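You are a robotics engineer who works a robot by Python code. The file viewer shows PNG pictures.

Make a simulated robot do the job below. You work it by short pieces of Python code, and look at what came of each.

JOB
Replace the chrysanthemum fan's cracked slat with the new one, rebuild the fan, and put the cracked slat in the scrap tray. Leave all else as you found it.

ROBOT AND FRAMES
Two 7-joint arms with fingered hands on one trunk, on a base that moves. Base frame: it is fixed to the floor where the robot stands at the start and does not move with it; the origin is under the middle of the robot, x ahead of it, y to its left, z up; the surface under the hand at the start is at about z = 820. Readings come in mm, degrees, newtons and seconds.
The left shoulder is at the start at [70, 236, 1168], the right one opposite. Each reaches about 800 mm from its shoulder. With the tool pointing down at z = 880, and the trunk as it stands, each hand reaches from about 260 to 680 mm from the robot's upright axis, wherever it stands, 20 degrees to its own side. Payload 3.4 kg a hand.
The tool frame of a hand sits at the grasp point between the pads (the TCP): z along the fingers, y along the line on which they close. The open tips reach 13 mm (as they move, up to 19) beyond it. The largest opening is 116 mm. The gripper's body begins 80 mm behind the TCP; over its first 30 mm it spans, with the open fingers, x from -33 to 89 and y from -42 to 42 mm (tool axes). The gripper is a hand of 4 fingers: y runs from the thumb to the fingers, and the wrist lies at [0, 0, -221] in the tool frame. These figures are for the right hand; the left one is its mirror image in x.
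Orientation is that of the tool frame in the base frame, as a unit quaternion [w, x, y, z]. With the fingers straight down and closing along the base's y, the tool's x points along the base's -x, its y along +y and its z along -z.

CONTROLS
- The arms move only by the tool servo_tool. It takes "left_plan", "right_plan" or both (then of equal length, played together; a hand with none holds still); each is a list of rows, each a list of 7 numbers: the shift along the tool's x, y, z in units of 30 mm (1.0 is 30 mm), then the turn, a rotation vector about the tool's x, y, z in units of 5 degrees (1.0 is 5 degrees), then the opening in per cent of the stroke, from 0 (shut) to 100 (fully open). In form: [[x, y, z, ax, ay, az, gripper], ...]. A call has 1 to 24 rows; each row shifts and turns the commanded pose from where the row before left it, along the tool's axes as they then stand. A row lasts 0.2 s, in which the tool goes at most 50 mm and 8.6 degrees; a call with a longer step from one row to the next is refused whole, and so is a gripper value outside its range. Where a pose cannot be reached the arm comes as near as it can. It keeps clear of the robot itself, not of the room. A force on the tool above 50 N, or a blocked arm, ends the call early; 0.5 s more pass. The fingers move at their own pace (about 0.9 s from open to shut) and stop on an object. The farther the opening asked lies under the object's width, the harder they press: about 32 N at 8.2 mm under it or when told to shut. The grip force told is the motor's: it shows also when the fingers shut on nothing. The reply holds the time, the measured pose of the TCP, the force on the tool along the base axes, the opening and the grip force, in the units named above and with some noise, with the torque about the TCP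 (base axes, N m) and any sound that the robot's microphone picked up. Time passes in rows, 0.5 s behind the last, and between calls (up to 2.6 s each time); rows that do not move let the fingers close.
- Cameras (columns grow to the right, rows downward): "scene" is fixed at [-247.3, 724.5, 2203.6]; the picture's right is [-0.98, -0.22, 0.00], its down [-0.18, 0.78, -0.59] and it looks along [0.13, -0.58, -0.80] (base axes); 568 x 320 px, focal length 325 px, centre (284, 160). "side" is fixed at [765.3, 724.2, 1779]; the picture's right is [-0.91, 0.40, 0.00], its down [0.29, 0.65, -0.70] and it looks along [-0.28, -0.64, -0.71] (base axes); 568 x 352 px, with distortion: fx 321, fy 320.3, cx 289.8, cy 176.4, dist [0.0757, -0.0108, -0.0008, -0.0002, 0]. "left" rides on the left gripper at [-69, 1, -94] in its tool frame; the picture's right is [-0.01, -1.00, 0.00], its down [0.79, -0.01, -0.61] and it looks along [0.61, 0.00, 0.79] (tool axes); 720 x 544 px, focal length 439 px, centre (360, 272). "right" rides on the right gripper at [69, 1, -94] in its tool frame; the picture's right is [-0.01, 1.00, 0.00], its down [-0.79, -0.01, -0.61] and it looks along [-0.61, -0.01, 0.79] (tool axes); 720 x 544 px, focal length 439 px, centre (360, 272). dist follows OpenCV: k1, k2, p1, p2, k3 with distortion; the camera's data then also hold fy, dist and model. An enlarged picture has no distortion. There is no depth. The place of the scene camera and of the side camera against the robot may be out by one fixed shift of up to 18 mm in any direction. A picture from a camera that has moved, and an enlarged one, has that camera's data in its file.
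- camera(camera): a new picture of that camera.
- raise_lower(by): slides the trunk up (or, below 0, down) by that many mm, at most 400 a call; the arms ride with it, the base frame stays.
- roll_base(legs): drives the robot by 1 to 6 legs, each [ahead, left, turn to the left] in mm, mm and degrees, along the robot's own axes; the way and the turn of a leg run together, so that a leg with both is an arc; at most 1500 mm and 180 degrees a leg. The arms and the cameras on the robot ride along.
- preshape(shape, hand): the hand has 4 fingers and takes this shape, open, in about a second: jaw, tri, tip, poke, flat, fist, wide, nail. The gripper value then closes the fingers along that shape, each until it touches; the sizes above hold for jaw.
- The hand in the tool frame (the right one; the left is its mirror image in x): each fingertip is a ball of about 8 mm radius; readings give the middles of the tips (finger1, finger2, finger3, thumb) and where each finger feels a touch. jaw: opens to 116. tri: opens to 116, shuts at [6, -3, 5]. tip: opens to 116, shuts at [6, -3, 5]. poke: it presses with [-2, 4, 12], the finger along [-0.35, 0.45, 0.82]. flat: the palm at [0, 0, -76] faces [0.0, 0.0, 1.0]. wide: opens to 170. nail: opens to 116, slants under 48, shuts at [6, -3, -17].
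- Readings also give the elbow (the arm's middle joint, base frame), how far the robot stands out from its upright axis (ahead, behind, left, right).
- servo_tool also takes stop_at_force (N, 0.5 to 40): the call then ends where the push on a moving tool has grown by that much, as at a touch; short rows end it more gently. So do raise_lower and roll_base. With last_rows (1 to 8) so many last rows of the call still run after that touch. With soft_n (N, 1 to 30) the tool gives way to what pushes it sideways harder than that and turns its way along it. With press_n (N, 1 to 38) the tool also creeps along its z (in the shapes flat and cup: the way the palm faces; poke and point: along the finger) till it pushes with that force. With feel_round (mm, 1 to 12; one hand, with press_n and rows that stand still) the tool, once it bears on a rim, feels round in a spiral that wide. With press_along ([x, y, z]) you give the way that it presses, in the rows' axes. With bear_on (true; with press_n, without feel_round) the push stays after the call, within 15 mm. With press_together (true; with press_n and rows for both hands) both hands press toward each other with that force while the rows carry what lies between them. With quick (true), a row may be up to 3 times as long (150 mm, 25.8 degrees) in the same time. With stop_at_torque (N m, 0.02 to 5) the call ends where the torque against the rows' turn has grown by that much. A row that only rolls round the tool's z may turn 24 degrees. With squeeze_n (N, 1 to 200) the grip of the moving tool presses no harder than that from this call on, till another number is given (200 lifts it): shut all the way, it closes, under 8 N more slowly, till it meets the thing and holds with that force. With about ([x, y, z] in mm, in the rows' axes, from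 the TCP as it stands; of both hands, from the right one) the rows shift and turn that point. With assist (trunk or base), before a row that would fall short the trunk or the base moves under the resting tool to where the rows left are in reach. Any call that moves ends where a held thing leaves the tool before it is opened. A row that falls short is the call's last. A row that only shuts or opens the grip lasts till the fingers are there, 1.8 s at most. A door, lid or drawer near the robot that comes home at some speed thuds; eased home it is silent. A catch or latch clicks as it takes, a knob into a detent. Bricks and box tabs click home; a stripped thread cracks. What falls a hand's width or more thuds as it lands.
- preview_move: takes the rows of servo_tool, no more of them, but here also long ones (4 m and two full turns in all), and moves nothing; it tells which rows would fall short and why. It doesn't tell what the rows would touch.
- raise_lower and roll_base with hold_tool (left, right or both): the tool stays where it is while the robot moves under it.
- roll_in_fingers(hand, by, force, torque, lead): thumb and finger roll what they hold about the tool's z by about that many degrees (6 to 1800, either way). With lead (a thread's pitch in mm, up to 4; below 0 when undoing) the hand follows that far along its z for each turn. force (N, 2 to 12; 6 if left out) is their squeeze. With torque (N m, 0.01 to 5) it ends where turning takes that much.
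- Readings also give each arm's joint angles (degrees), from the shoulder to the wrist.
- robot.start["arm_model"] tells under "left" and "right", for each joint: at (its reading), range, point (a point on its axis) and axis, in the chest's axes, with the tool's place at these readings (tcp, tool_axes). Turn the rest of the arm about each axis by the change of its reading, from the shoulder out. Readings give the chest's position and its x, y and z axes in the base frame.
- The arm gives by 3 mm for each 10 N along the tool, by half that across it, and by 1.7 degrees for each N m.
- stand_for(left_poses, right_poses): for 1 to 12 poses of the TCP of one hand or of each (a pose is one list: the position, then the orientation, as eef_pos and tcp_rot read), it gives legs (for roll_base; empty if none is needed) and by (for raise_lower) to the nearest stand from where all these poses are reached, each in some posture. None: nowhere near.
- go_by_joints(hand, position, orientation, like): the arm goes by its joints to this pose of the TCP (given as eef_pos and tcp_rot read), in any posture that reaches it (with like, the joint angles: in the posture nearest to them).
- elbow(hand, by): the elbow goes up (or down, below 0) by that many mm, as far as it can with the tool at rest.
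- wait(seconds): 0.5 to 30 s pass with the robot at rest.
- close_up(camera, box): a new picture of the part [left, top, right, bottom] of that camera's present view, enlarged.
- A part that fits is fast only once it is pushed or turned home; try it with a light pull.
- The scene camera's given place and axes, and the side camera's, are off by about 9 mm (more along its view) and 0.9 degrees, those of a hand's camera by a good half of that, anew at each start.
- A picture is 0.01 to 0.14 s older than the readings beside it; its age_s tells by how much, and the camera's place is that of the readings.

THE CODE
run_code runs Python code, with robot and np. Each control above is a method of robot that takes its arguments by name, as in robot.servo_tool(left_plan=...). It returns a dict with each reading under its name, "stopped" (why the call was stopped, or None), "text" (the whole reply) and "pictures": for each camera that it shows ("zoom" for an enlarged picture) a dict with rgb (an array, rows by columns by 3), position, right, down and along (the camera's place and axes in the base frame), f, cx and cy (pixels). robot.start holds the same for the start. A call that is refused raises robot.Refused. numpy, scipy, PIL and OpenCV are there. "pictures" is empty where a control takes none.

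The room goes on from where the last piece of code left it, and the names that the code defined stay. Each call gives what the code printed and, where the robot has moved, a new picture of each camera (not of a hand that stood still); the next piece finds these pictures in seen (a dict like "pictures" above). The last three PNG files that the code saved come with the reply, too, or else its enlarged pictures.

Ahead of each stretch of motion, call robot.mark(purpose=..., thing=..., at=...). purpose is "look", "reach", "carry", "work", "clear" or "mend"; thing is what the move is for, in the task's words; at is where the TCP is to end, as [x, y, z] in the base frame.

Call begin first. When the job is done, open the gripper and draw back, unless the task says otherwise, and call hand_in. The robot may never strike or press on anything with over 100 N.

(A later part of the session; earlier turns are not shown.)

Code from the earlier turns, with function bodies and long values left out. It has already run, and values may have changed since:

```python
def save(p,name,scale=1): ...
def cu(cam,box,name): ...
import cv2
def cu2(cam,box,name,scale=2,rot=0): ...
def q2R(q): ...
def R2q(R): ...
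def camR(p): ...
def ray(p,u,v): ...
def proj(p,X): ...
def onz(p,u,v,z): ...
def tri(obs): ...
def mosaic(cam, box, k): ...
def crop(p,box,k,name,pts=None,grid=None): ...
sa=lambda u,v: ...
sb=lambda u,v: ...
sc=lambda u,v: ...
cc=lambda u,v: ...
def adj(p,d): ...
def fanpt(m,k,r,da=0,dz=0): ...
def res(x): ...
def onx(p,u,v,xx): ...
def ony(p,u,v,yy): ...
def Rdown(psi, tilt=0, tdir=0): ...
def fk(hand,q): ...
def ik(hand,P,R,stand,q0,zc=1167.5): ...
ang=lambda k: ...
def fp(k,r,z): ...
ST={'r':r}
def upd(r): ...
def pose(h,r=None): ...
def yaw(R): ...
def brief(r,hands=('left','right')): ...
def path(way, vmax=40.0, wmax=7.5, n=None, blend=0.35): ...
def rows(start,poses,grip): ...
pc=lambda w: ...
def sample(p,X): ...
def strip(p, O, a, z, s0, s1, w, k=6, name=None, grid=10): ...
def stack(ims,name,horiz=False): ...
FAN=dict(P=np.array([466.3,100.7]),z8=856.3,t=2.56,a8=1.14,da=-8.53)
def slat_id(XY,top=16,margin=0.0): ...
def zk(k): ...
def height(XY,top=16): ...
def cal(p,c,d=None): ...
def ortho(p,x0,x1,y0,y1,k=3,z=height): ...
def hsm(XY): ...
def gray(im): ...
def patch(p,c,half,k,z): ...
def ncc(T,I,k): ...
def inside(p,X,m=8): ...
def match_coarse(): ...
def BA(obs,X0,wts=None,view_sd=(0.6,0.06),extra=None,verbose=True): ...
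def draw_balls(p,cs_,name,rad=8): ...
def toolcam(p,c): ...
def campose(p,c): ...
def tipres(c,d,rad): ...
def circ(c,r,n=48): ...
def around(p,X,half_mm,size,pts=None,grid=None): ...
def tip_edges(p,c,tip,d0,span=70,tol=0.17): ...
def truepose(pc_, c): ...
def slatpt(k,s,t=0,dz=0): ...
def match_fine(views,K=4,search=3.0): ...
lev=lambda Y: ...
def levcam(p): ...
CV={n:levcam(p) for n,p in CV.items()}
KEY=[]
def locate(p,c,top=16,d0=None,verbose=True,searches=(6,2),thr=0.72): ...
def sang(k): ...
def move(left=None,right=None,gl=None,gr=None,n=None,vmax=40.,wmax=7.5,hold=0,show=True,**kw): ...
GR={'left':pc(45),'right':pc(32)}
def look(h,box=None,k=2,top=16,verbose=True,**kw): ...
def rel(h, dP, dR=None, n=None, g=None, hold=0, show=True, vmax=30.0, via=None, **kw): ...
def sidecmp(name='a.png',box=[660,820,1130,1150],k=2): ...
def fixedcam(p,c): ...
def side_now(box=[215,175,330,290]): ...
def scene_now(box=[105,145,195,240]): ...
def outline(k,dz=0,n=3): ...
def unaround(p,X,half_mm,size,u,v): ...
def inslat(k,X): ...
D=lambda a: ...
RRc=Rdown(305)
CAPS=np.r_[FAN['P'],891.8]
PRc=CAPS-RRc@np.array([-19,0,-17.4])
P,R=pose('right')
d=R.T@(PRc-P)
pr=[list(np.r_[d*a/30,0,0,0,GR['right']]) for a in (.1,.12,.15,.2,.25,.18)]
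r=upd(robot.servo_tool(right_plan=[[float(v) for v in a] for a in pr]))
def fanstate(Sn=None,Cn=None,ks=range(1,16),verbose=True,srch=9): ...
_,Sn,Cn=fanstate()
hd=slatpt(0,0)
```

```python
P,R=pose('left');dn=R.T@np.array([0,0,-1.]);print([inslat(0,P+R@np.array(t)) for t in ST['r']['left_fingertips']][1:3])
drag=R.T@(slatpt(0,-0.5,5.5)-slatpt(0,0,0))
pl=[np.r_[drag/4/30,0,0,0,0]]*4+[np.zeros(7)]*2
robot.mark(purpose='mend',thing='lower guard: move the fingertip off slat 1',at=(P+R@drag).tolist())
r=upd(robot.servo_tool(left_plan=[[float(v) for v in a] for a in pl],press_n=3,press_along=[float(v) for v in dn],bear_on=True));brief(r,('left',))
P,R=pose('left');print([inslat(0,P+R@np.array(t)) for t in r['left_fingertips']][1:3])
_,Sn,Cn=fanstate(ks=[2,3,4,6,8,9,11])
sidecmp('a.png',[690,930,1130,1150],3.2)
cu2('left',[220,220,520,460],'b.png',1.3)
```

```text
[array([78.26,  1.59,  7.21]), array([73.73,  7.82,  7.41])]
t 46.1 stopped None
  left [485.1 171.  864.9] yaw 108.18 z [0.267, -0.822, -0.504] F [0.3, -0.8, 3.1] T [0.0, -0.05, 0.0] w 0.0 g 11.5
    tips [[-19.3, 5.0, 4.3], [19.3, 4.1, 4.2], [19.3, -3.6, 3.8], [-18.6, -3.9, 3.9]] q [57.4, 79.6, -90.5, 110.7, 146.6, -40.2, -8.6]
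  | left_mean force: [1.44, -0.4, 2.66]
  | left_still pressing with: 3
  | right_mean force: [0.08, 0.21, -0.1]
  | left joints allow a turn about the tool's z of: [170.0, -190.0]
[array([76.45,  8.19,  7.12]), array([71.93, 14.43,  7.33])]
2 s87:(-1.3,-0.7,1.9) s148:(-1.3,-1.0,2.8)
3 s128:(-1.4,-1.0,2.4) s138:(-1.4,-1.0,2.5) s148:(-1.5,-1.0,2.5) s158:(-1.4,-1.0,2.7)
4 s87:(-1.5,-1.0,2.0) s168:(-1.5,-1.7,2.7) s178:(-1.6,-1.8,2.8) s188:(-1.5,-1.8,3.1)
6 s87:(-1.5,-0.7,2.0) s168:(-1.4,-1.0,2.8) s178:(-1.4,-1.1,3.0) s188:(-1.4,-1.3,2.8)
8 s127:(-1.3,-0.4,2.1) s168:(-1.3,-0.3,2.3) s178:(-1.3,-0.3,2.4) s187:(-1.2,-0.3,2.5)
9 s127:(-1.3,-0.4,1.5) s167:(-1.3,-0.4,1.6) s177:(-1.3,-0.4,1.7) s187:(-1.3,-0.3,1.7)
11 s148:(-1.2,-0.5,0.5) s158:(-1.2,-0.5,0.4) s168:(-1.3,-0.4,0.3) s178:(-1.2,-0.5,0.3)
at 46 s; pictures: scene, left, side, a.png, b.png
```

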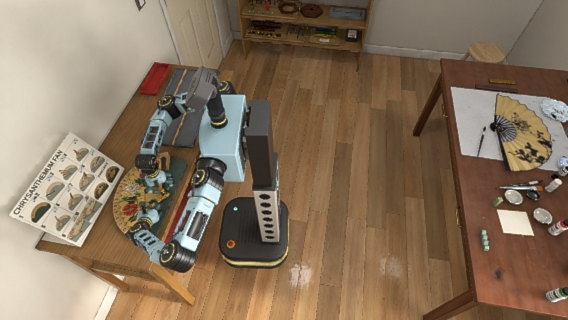

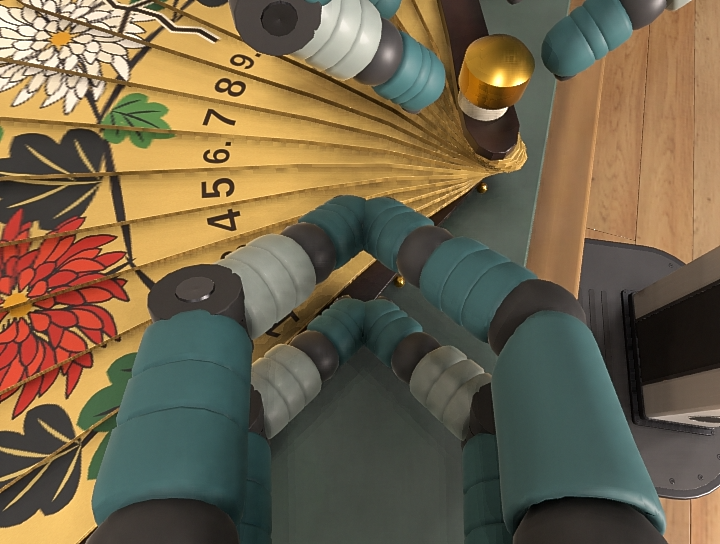

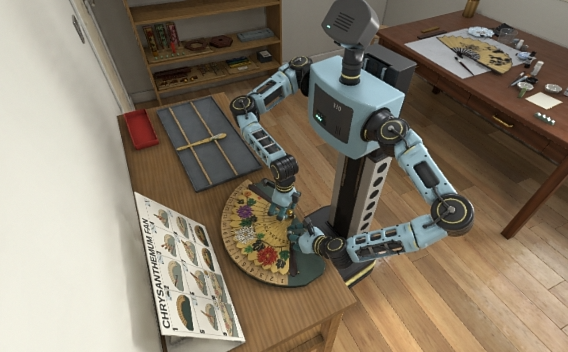

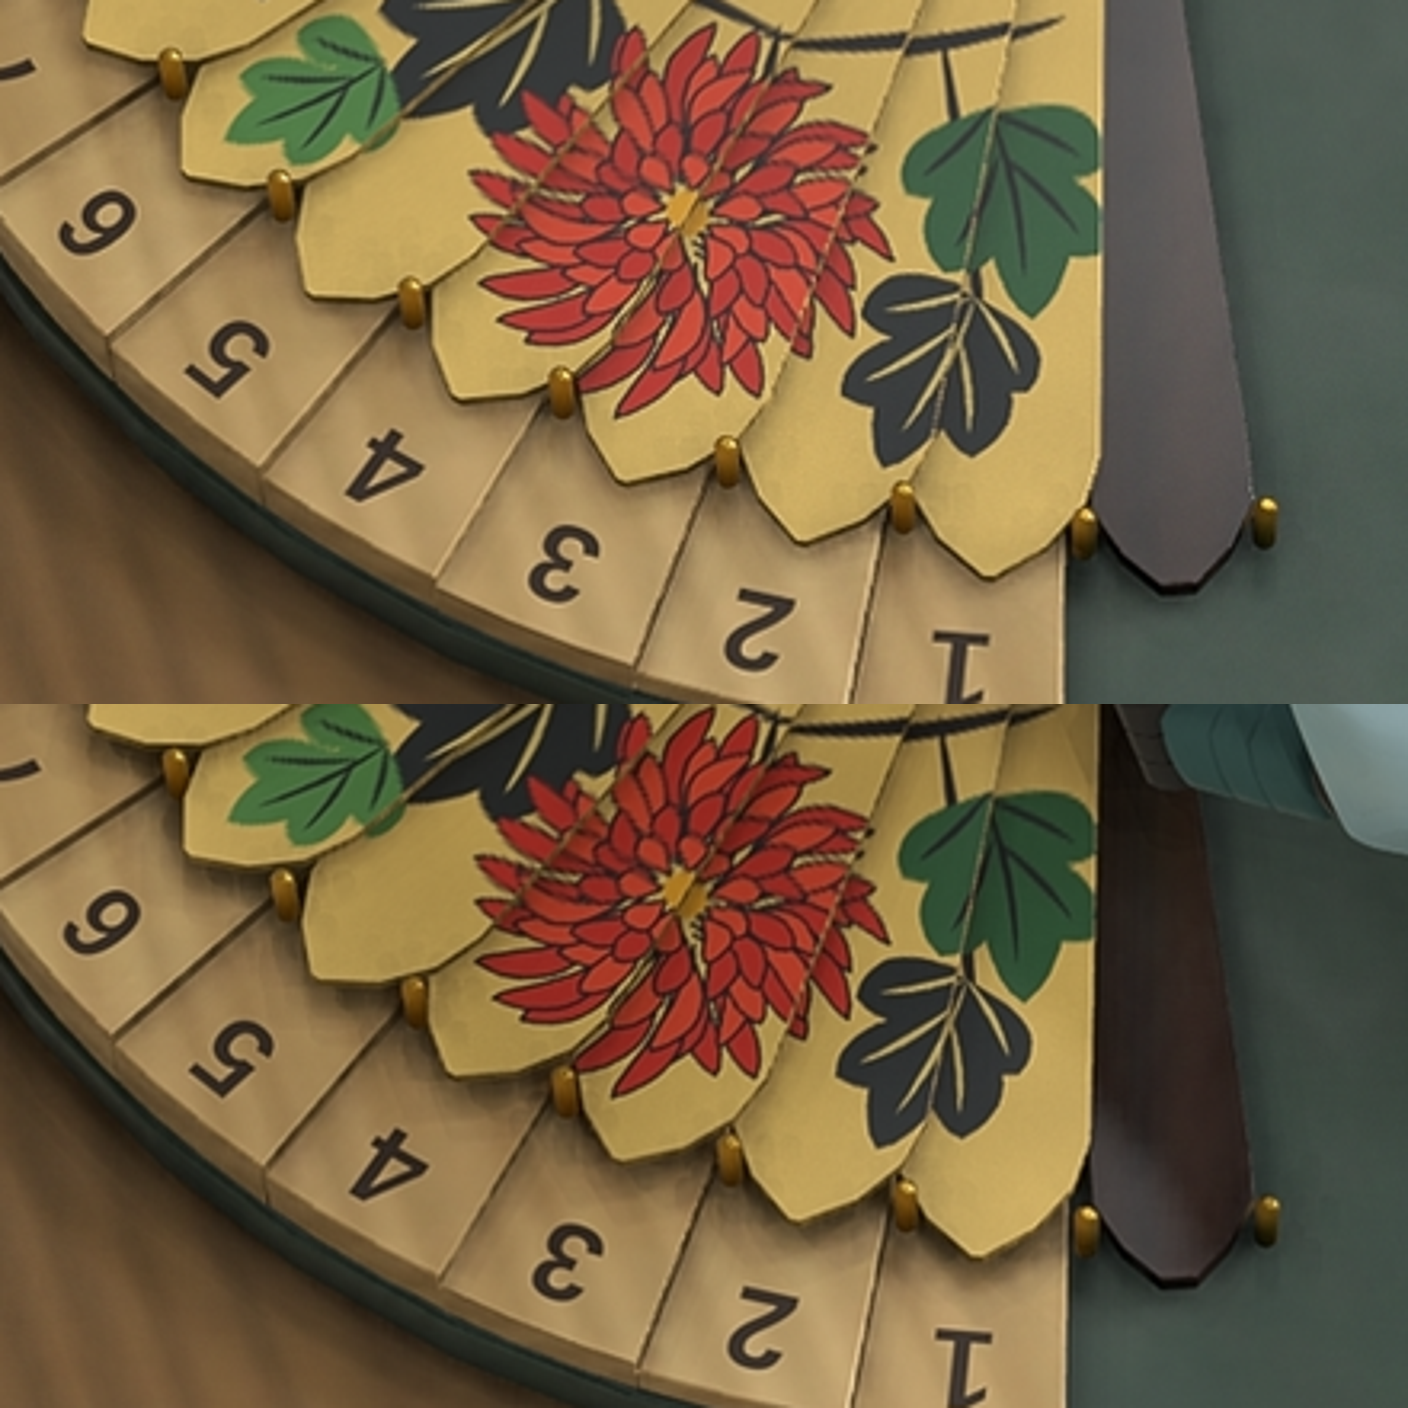

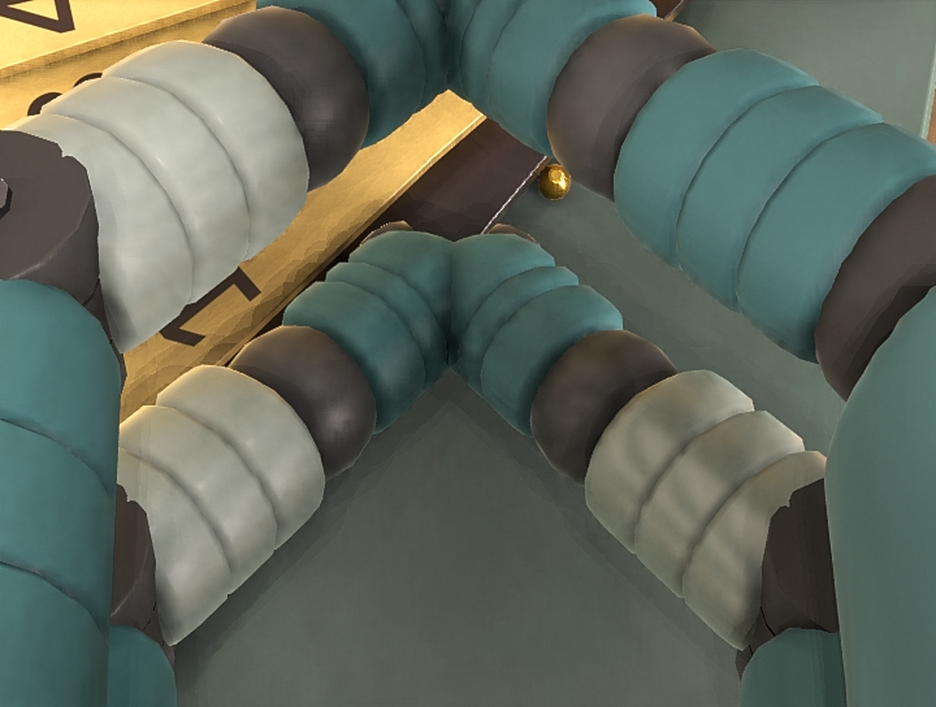

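```python
P,R=pose('right');d=R.T@D(35)
robot.mark(purpose='mend',thing='post of the fan: nudge it forward to seat the slats',at=(P+D(35)*10.5).tolist())
pr=[list(np.r_[d*a/30+[xx/30,0,0],0,0,0,GR['right']]) for a,xx in ((3,1.5),(3,1),(1.5,0),(1,0),(1,0),(1,0))]
r=upd(robot.servo_tool(right_plan=[[float(v) for v in a] for a in pr],stop_at_force=5));brief(r)
_,Sn,Cn=fanstate(ks=[2,3,4,5,6,7,8,9,11])
sidecmp('a.png',[690,930,1130,1150],3.2)
cu2('right',[220,180,520,420],'b.png',1.3)
```

```text
t 47.7 stopped None
  left [485.  171.1 864.9] yaw 108.18 z [0.267, -0.822, -0.504] F [1.2, -0.3, 2.0] T [-0.04, -0.06, 0.01] w 0.0 g 11.8
    tips [[-19.3, 5.0, 4.3], [19.3, 4.1, 4.2], [19.3, -3.6, 3.8], [-18.6, -3.9, 3.9]] q [57.4, 79.6, -90.4, 110.7, 146.6, -40.2, -8.7]
  right [487.   91.  875.2] yaw -54.92 z [0.004, 0.003, -1.0] F [-1.5, -1.4, 0.5] T [0.02, 0.0, 0.03] w 33.5 g 0.1
    tips [[19.7, 23.6, -17.0], [-19.2, 25.2, -17.8], [-19.4, -23.8, -17.0], [19.7, -25.3, -16.1]] q [77.6, -0.7, -90.7, 86.2, -102.6, 88.5, 62.3]
  | left_still pressing with: 3
  | right_touch: [-, [-20.7, 17.8, -16.9], -, -]
  | right joints allow a turn about the tool's z of: [110.0, -230.0]
2 s87:(-1.2,-0.7,1.9) s148:(-1.2,-1.0,2.8)
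3 s128:(-1.3,-0.8,2.6) s138:(-1.3,-0.9,2.5) s148:(-1.4,-1.0,2.5) s158:(-1.4,-1.0,2.6)
4 s87:(-1.4,-1.0,2.0) s168:(-1.4,-1.6,2.7) s178:(-1.5,-1.6,3.0) s188:(-1.4,-1.7,3.0)
5 s87:(-1.4,-0.2,1.9) s158:(-1.4,-0.1,2.4) s168:(-1.5,-0.2,2.6) s178:(-1.5,0.1,2.7)
6 s87:(-1.5,-0.7,2.0) s168:(-1.4,-1.0,2.8) s178:(-1.3,-1.2,3.0) s188:(-1.4,-1.3,2.8)
7 s86:(-1.4,-0.7,1.5) s168:(-1.2,-0.5,2.8) s178:(-1.2,-0.6,2.9) s188:(-1.1,-0.5,3.1)
8 s127:(-1.3,-0.4,2.0) s168:(-1.3,-0.3,2.3) s178:(-1.3,-0.3,2.4) s187:(-1.2,-0.3,2.5)
9 s137:(-1.3,-0.4,1.6) s167:(-1.3,-0.4,1.6) s177:(-1.3,-0.4,1.7) s187:(-1.3,-0.3,1.7)
11 s168:(-1.3,-0.5,0.3) s178:(-1.2,-0.5,0.3)
at 48 s; pictures: scene, right, side, a.png, b.png
```

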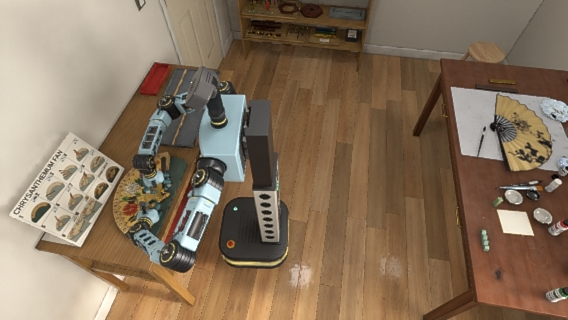

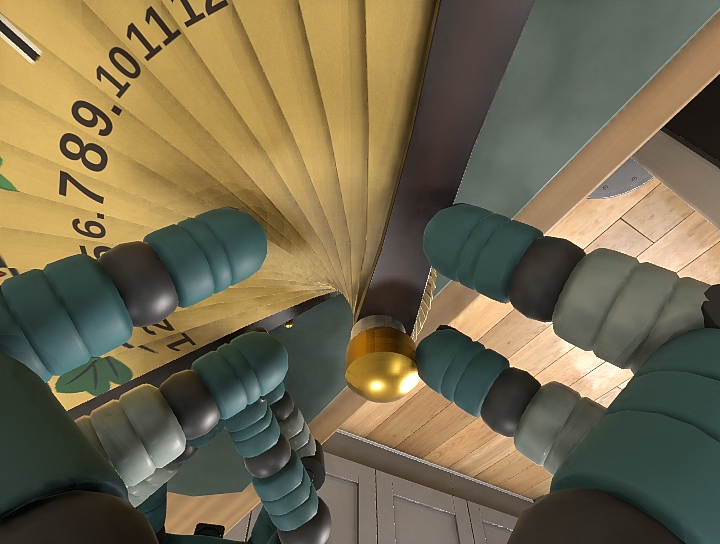

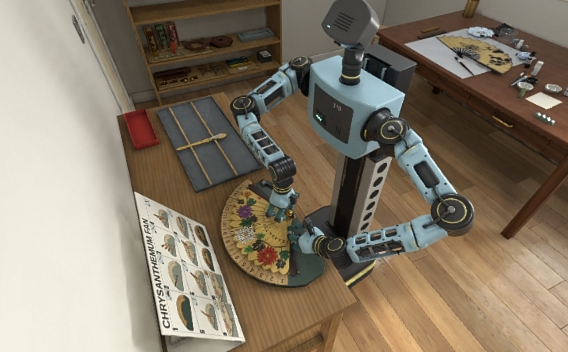

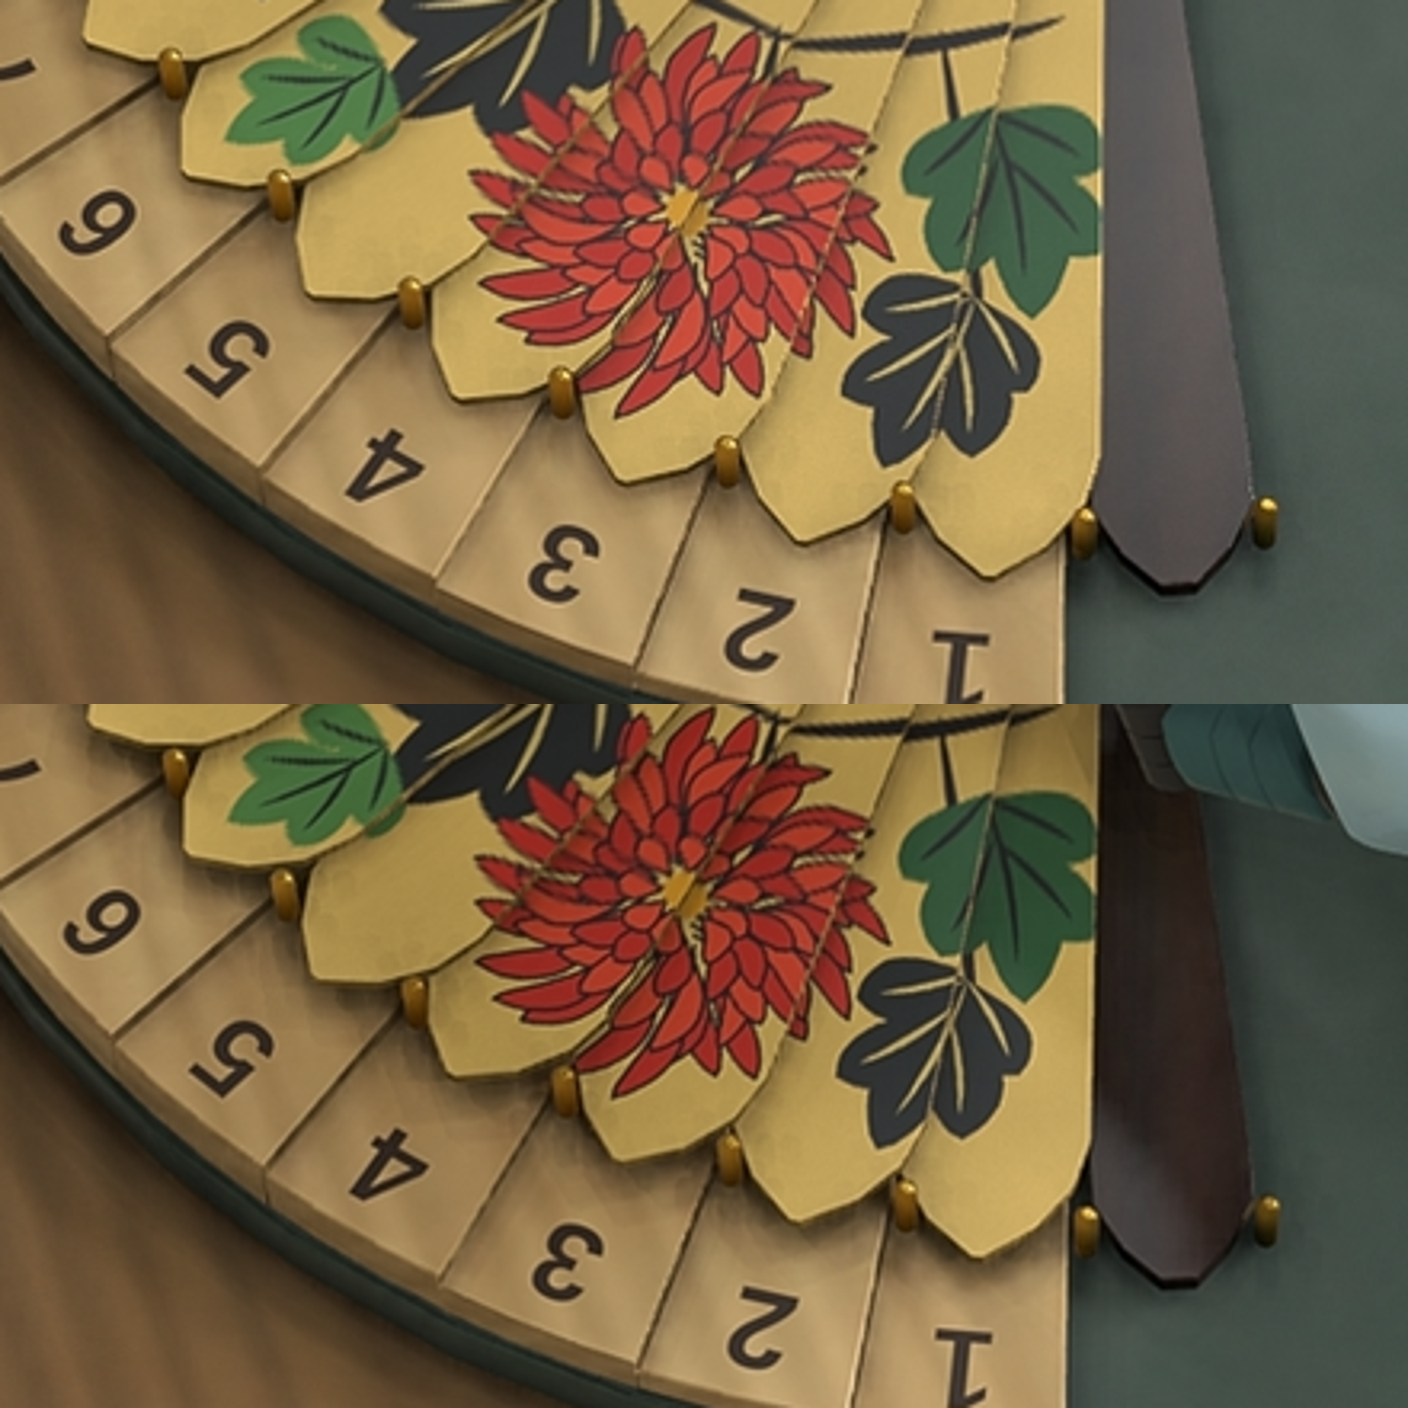

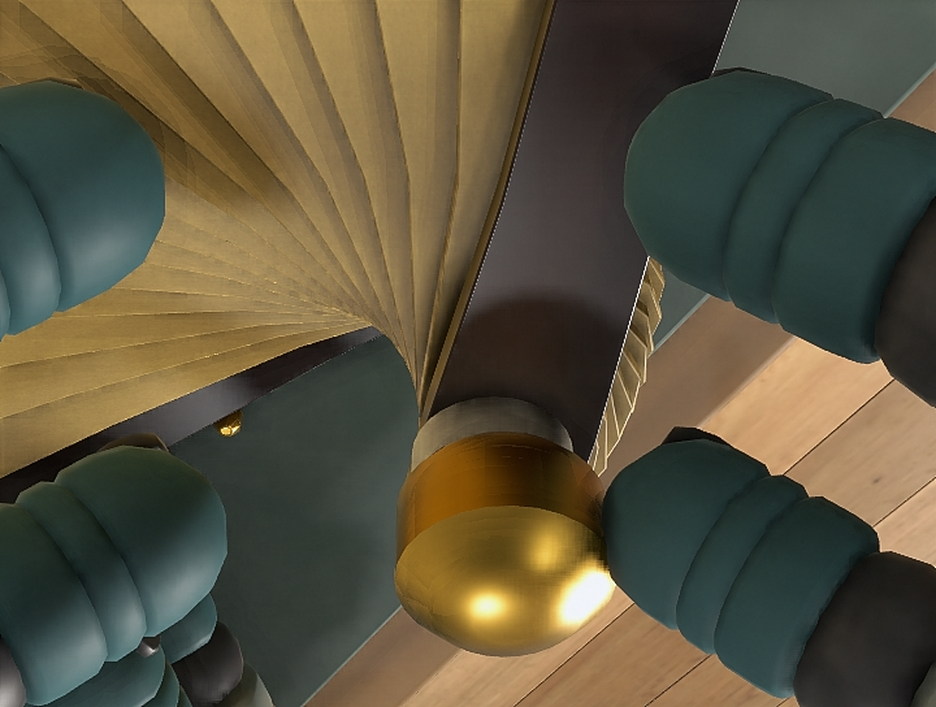

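```python
P,R=pose('right');d=R.T@D(40)
pr=[list(np.r_[d*a/30,0,0,0,GR['right']]) for a in (1,1,1,1)]
r=upd(robot.servo_tool(right_plan=[[float(v) for v in a] for a in pr],stop_at_force=4));brief(r)
_,Sn,Cn=fanstate(ks=[2,3,4,5,6,7,8,9,11])
sidecmp('a.png',[690,930,1130,1150],3.2)
cu2('right',[220,180,520,420],'b.png',1.3)
```

```text
t 49.1 stopped None
  left [484.8 171.9 865.4] yaw 108.09 z [0.269, -0.821, -0.504] F [-0.3, 0.0, 2.3] T [0.01, 0.02, 0.02] w 0.0 g 11.2
    tips [[-19.3, 5.0, 4.3], [19.3, 4.1, 4.2], [19.3, -3.6, 3.8], [-19.2, -1.7, 4.0]] q [57.4, 79.6, -90.5, 110.7, 146.5, -40.3, -8.6]
  right [492.6  92.7 874.3] yaw -54.92 z [0.004, 0.003, -1.0] F [-1.2, -1.3, -1.0] T [0.01, 0.01, 0.03] w 33.2 g 0.1
    tips [[19.7, 23.6, -17.0], [-19.2, 25.2, -17.8], [-19.4, -23.8, -17.0], [19.7, -25.3, -16.1]] q [77.6, -1.2, -90.7, 84.8, -102.6, 88.3, 61.4]
  | left_still pressing with: 3
  | right_touch: [-, [-19.7, 20.8, -16.7], -, -]
  | right joints allow a turn about the tool's z of: [110.0, -230.0]
2 s87:(1.3,0.0,0.5) s148:(1.3,0.4,0.4)
3 s128:(1.2,0.5,0.3) s138:(1.2,0.5,0.3) s148:(1.1,0.6,0.1) s158:(1.2,0.6,0.1)
4 s87:(1.3,0.1,0.9) s168:(1.1,0.0,0.2) s178:(1.0,-0.1,0.0) s188:(1.1,0.1,0.2)
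5 s87:(1.0,0.5,0.5) s158:(0.9,0.8,0.1) s168:(0.9,0.7,0.1) s178:(0.9,0.9,0.1)
6 s87:(0.7,0.1,0.5) s168:(0.8,-0.1,0.1) s178:(0.9,-0.2,0.2) s188:(0.8,-0.4,-0.1)
7 s86:(0.7,0.2,0.4) s168:(0.7,-0.1,0.1) s178:(0.7,-0.1,0.0) s188:(0.8,-0.1,0.1)
8 s127:(0.5,0.4,0.1) s168:(0.5,0.3,0.0) s178:(0.5,0.3,-0.0) s187:(0.5,0.4,0.2)
9 s137:(0.4,0.5,0.2) s167:(0.3,0.3,0.0) s177:(0.3,0.3,-0.0) s187:(0.4,0.3,-0.0)
11 s168:(-0.1,0.1,0.2) s178:(-0.1,-0.1,0.1)
at 61 s; pictures: scene, right, side, a.png, b.png
```

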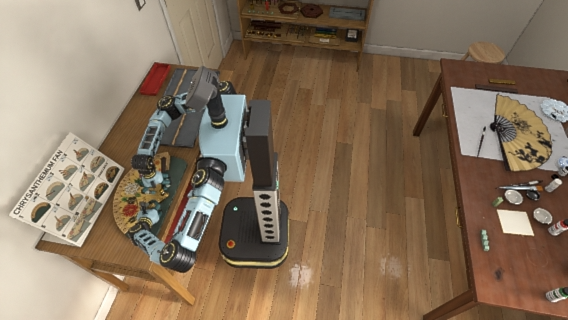

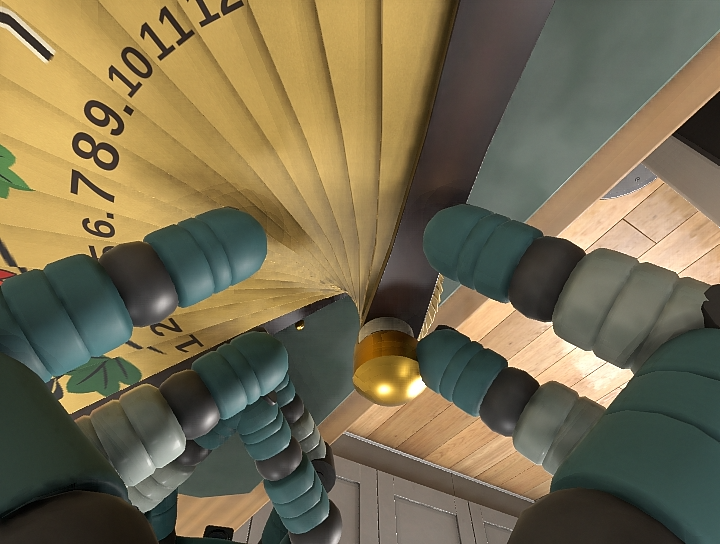

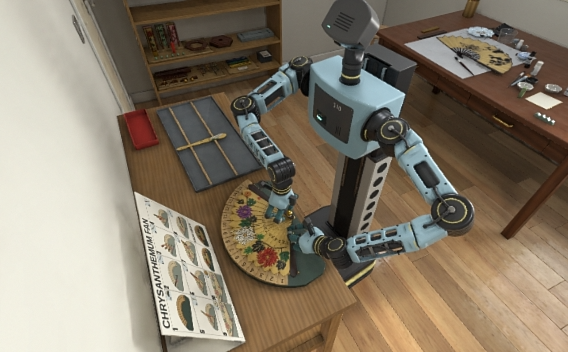

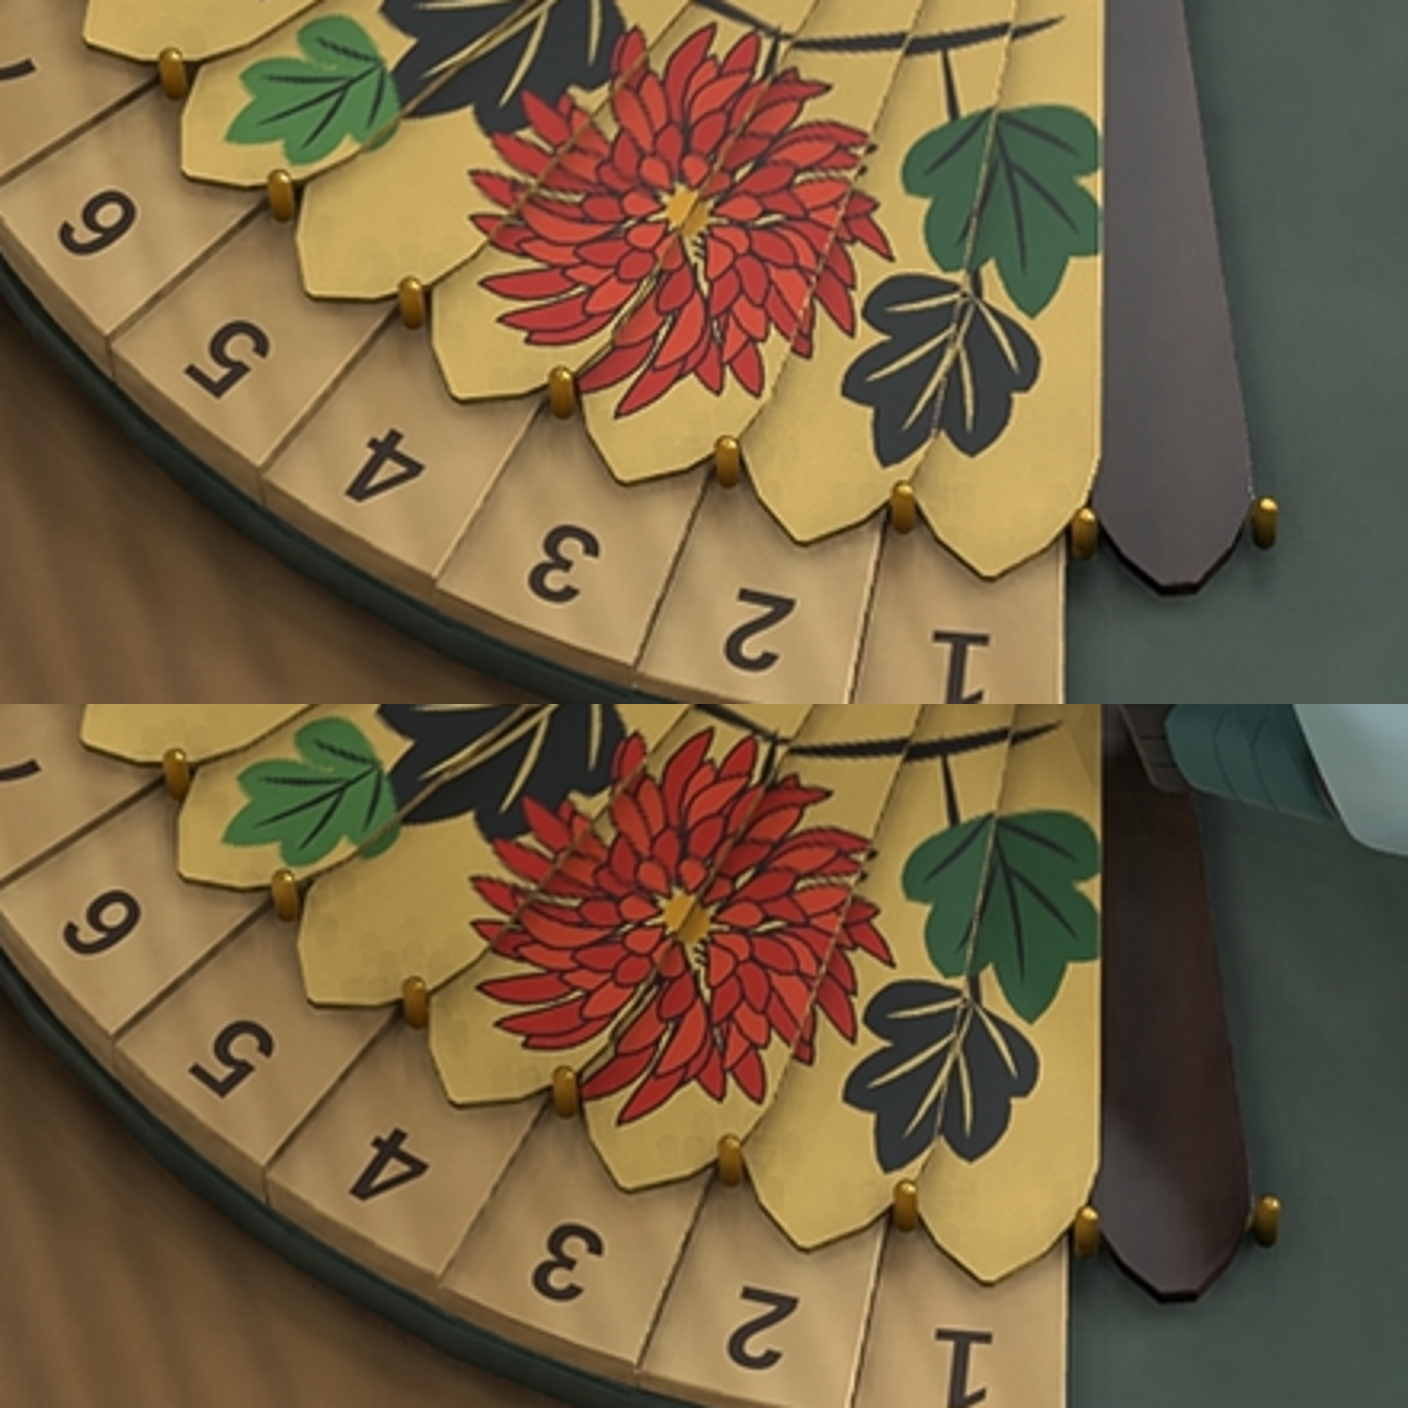

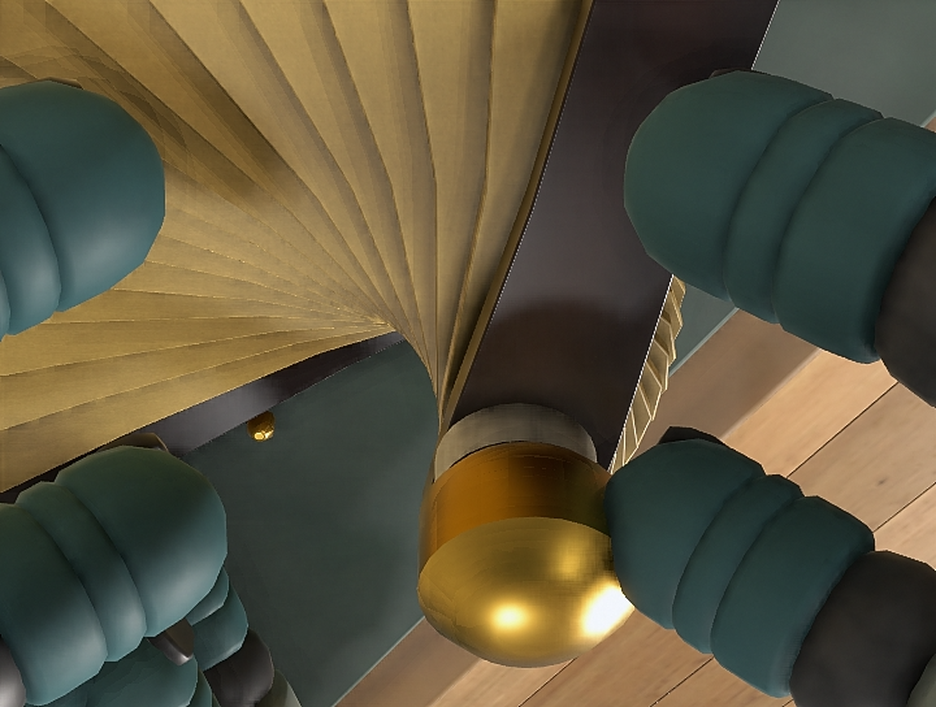

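```python
P,R=pose('right')
robot.mark(purpose='reach',thing='cap',at=(P+R@np.array([-3,10,0])).tolist())
pr=[[-3*a/30,10*a/30,0,0,0,0,g] for a,g in ((.2,GR['right']),(.35,GR['right']),(.3,pc(31)),(.15,pc(28)))];GR['right']=pc(28)
r=upd(robot.servo_tool(right_plan=pr));brief(r,('right',))
P,R=pose('left');dn=R.T@np.array([0,0,-1.]);sh=R.T@(slatpt(0,0,-2.5)-slatpt(0,0,0))
robot.mark(purpose='work',thing='lower guard: hold the fan down',at=P.tolist())
r=upd(robot.servo_tool(left_plan=[[float(v) for v in np.r_[sh/30,0,0,0,0]]]+[[0]*7]*4,press_n=14,press_along=[float(v) for v in dn],bear_on=True));brief(r,('left',))
P,R=pose('left');print([inslat(0,P+R@np.array(t)) for t in r['left_fingertips']][1:3])
zR=cu2('right',[260,270,440,410],'a.png',1.5);zL=cu2('left',[370,0,630,195],'b.png',1.5)
cu2('left',[220,220,520,460],'c.png',1.2)
```

```text
t 63.2 stopped None
  right [482.9  89.4 873.7] yaw -55.03 z [0.004, 0.003, -1.0] F [0.1, -0.4, -0.2] T [0.04, -0.02, -0.01] w 27.1 g 0.1
    tips [[18.7, 21.1, -16.9], [-19.4, 21.1, -17.7], [-19.6, -20.8, -18.0], [18.6, -21.6, -16.9]] q [77.5, -0.5, -90.9, 87.4, -102.7, 88.5, 63.4]
  | left_still pressing with: 3
  | right joints allow a turn about the tool's z of: [110.0, -230.0]
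t 65.1 stopped None
  left [486.7 171.2 863.2] yaw 107.75 z [0.269, -0.821, -0.503] F [-0.5, 1.5, 16.0] T [0.08, -0.02, -0.01] w 0.0 g 12.4
    tips [[-19.3, 5.0, 4.3], [18.2, 1.9, 1.8], [19.1, -5.0, 3.8], [-19.2, -1.7, 4.0]] q [57.3, 78.9, -90.3, 110.0, 146.5, -40.2, -8.7]
  | left_mean force: [-0.33, 1.56, 12.48]
  | left_still pressing with: 14
  | left_touch: [-, [21.0, 0.8, 7.8], -, -]
  | right_mean force: [0.04, -0.19, 0.14]
  | left joints allow a turn about the tool's z of: [170.0, -190.0]
[array([77.06,  9.37,  7.58]), array([71.77, 13.97,  5.78])]
at 68 s; pictures: scene, right, side, a.png, b.png, c.png
```

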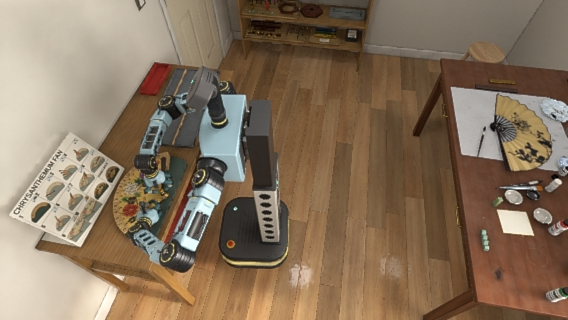

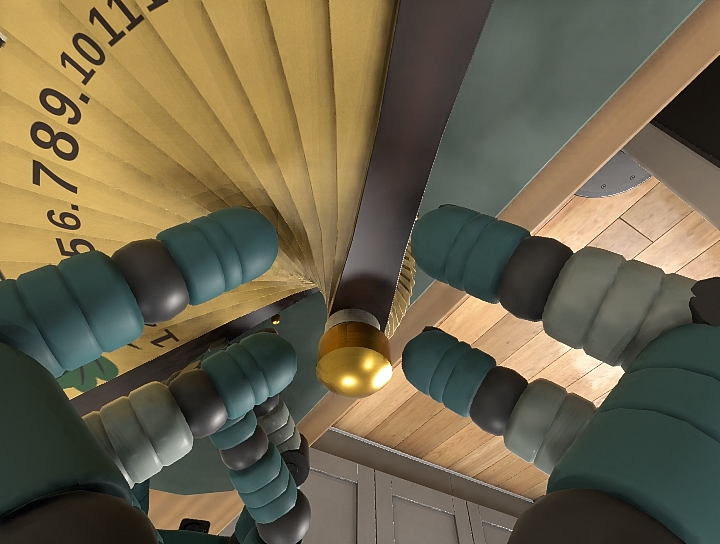

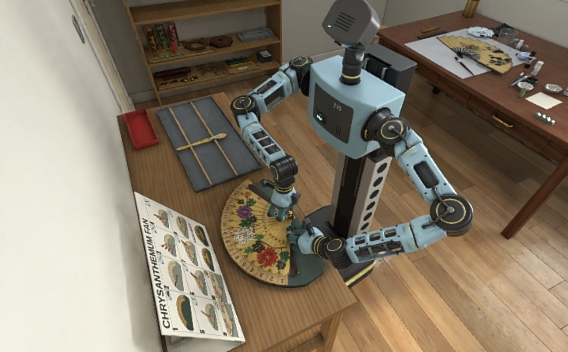

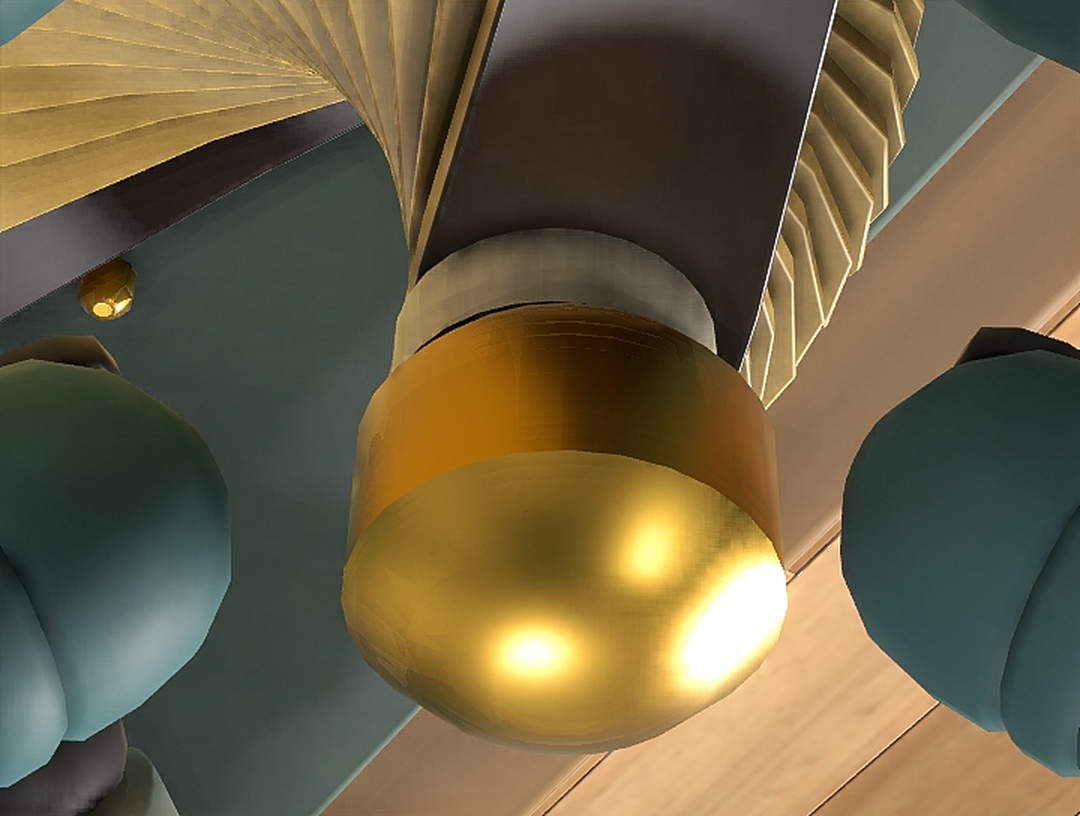

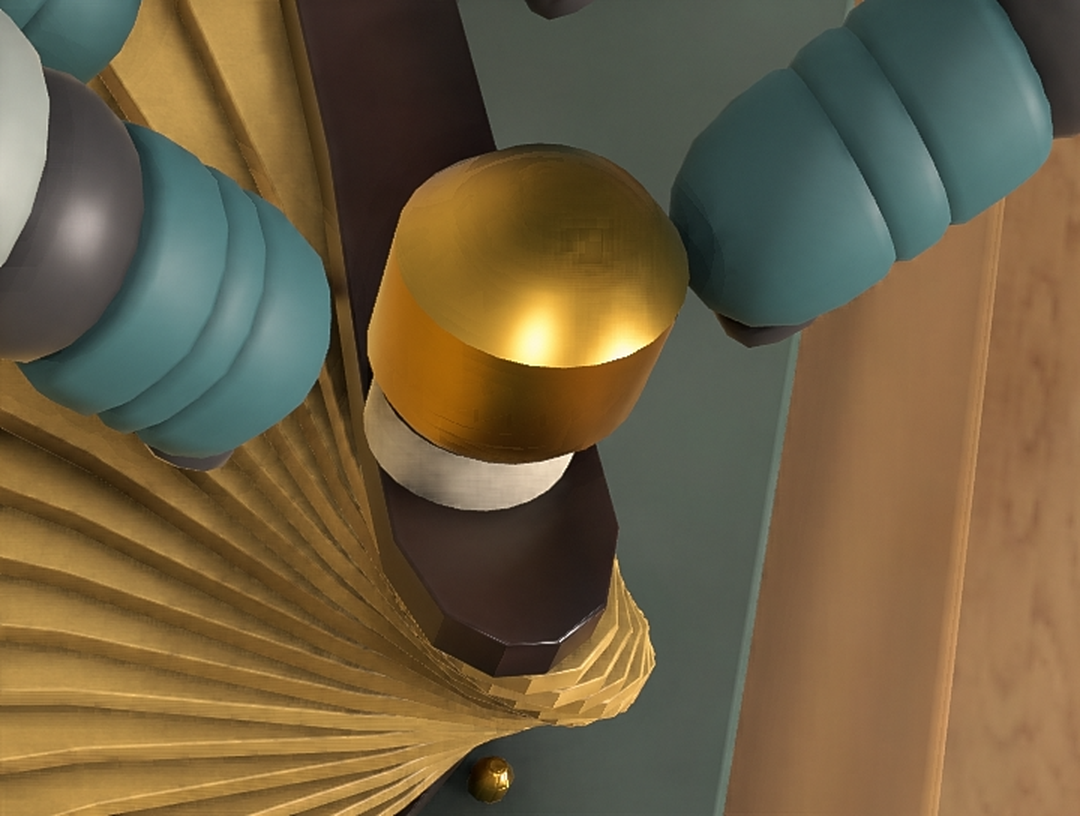

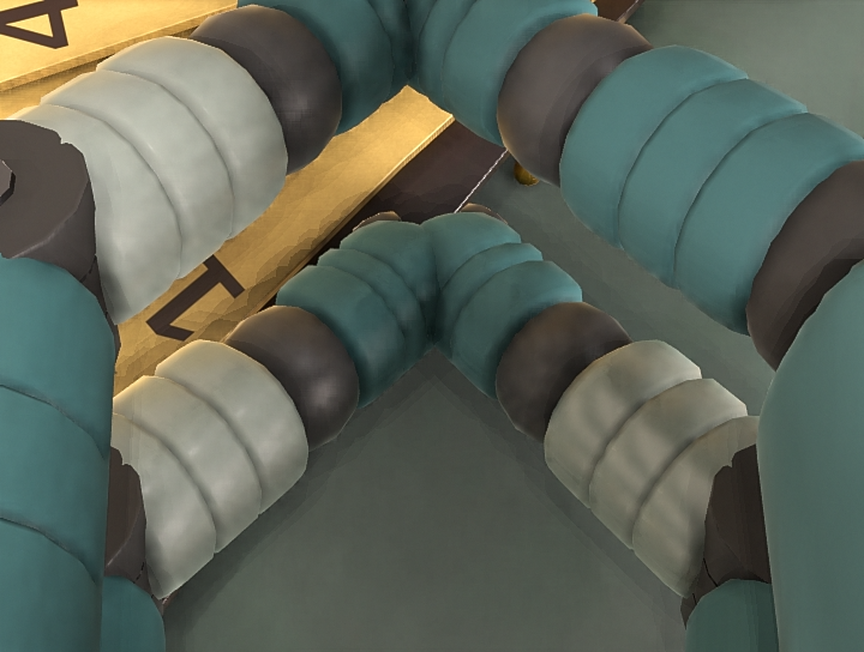

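```python
P,R=pose('right')
robot.mark(purpose='reach',thing='cap',at=(P+R@np.array([-1.9,1.3,1.2])).tolist())
pr=[[-1.9/30,1.3/30,1.2/30,0,0,0,pc(27)],[0]*6+[pc(24)],[0]*6+[pc(8)],[0]*6+[pc(8)]];GR['right']=pc(8)
r=upd(robot.servo_tool(right_plan=pr,squeeze_n=20));brief(r)
zR=cu2('right',[260,270,440,410],'a.png',1.5);zL=cu2('left',[370,0,630,195],'b.png',1.5)
```

```text
t 71.2 stopped None
  left [486.7 171.2 863.2] yaw 107.82 z [0.267, -0.821, -0.504] F [-0.6, 1.7, 14.8] T [0.09, 0.02, -0.01] w 0.0 g 11.6
    tips [[-19.3, 5.0, 4.3], [19.4, 1.7, 2.8], [19.1, -5.0, 3.8], [-19.2, -1.7, 4.0]] q [57.1, 78.8, -90.1, 109.8, 146.6, -40.3, -8.7]
  right [480.5  90.2 874.7] yaw -55.03 z [0.003, 0.005, -1.0] F [-1.0, -1.2, 3.6] T [0.01, 0.02, -0.01] w 9.1 g 0.1
    tips [[19.5, 12.4, -17.8], [-18.2, 15.1, -14.5], [-18.7, -14.9, -14.9], [19.4, -11.4, -18.0]] q [77.4, -0.8, -90.9, 87.3, -102.7, 88.4, 63.6]
  | left_mean force: [-0.18, 1.09, 13.96]
  | left_still pressing with: 14
  | left_touch: [-, [21.3, 0.7, 7.8], -, -]
  | right_mean force: [0.13, -0.02, 0.14]
  | right_touch: [-, [-18.0, 10.1, -16.1], [-19.4, -8.7, -16.3], -]
  | right joints allow a turn about the tool's z of: [110.0, -230.0]
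at 73 s; pictures: scene, right, side, a.png, b.png
```

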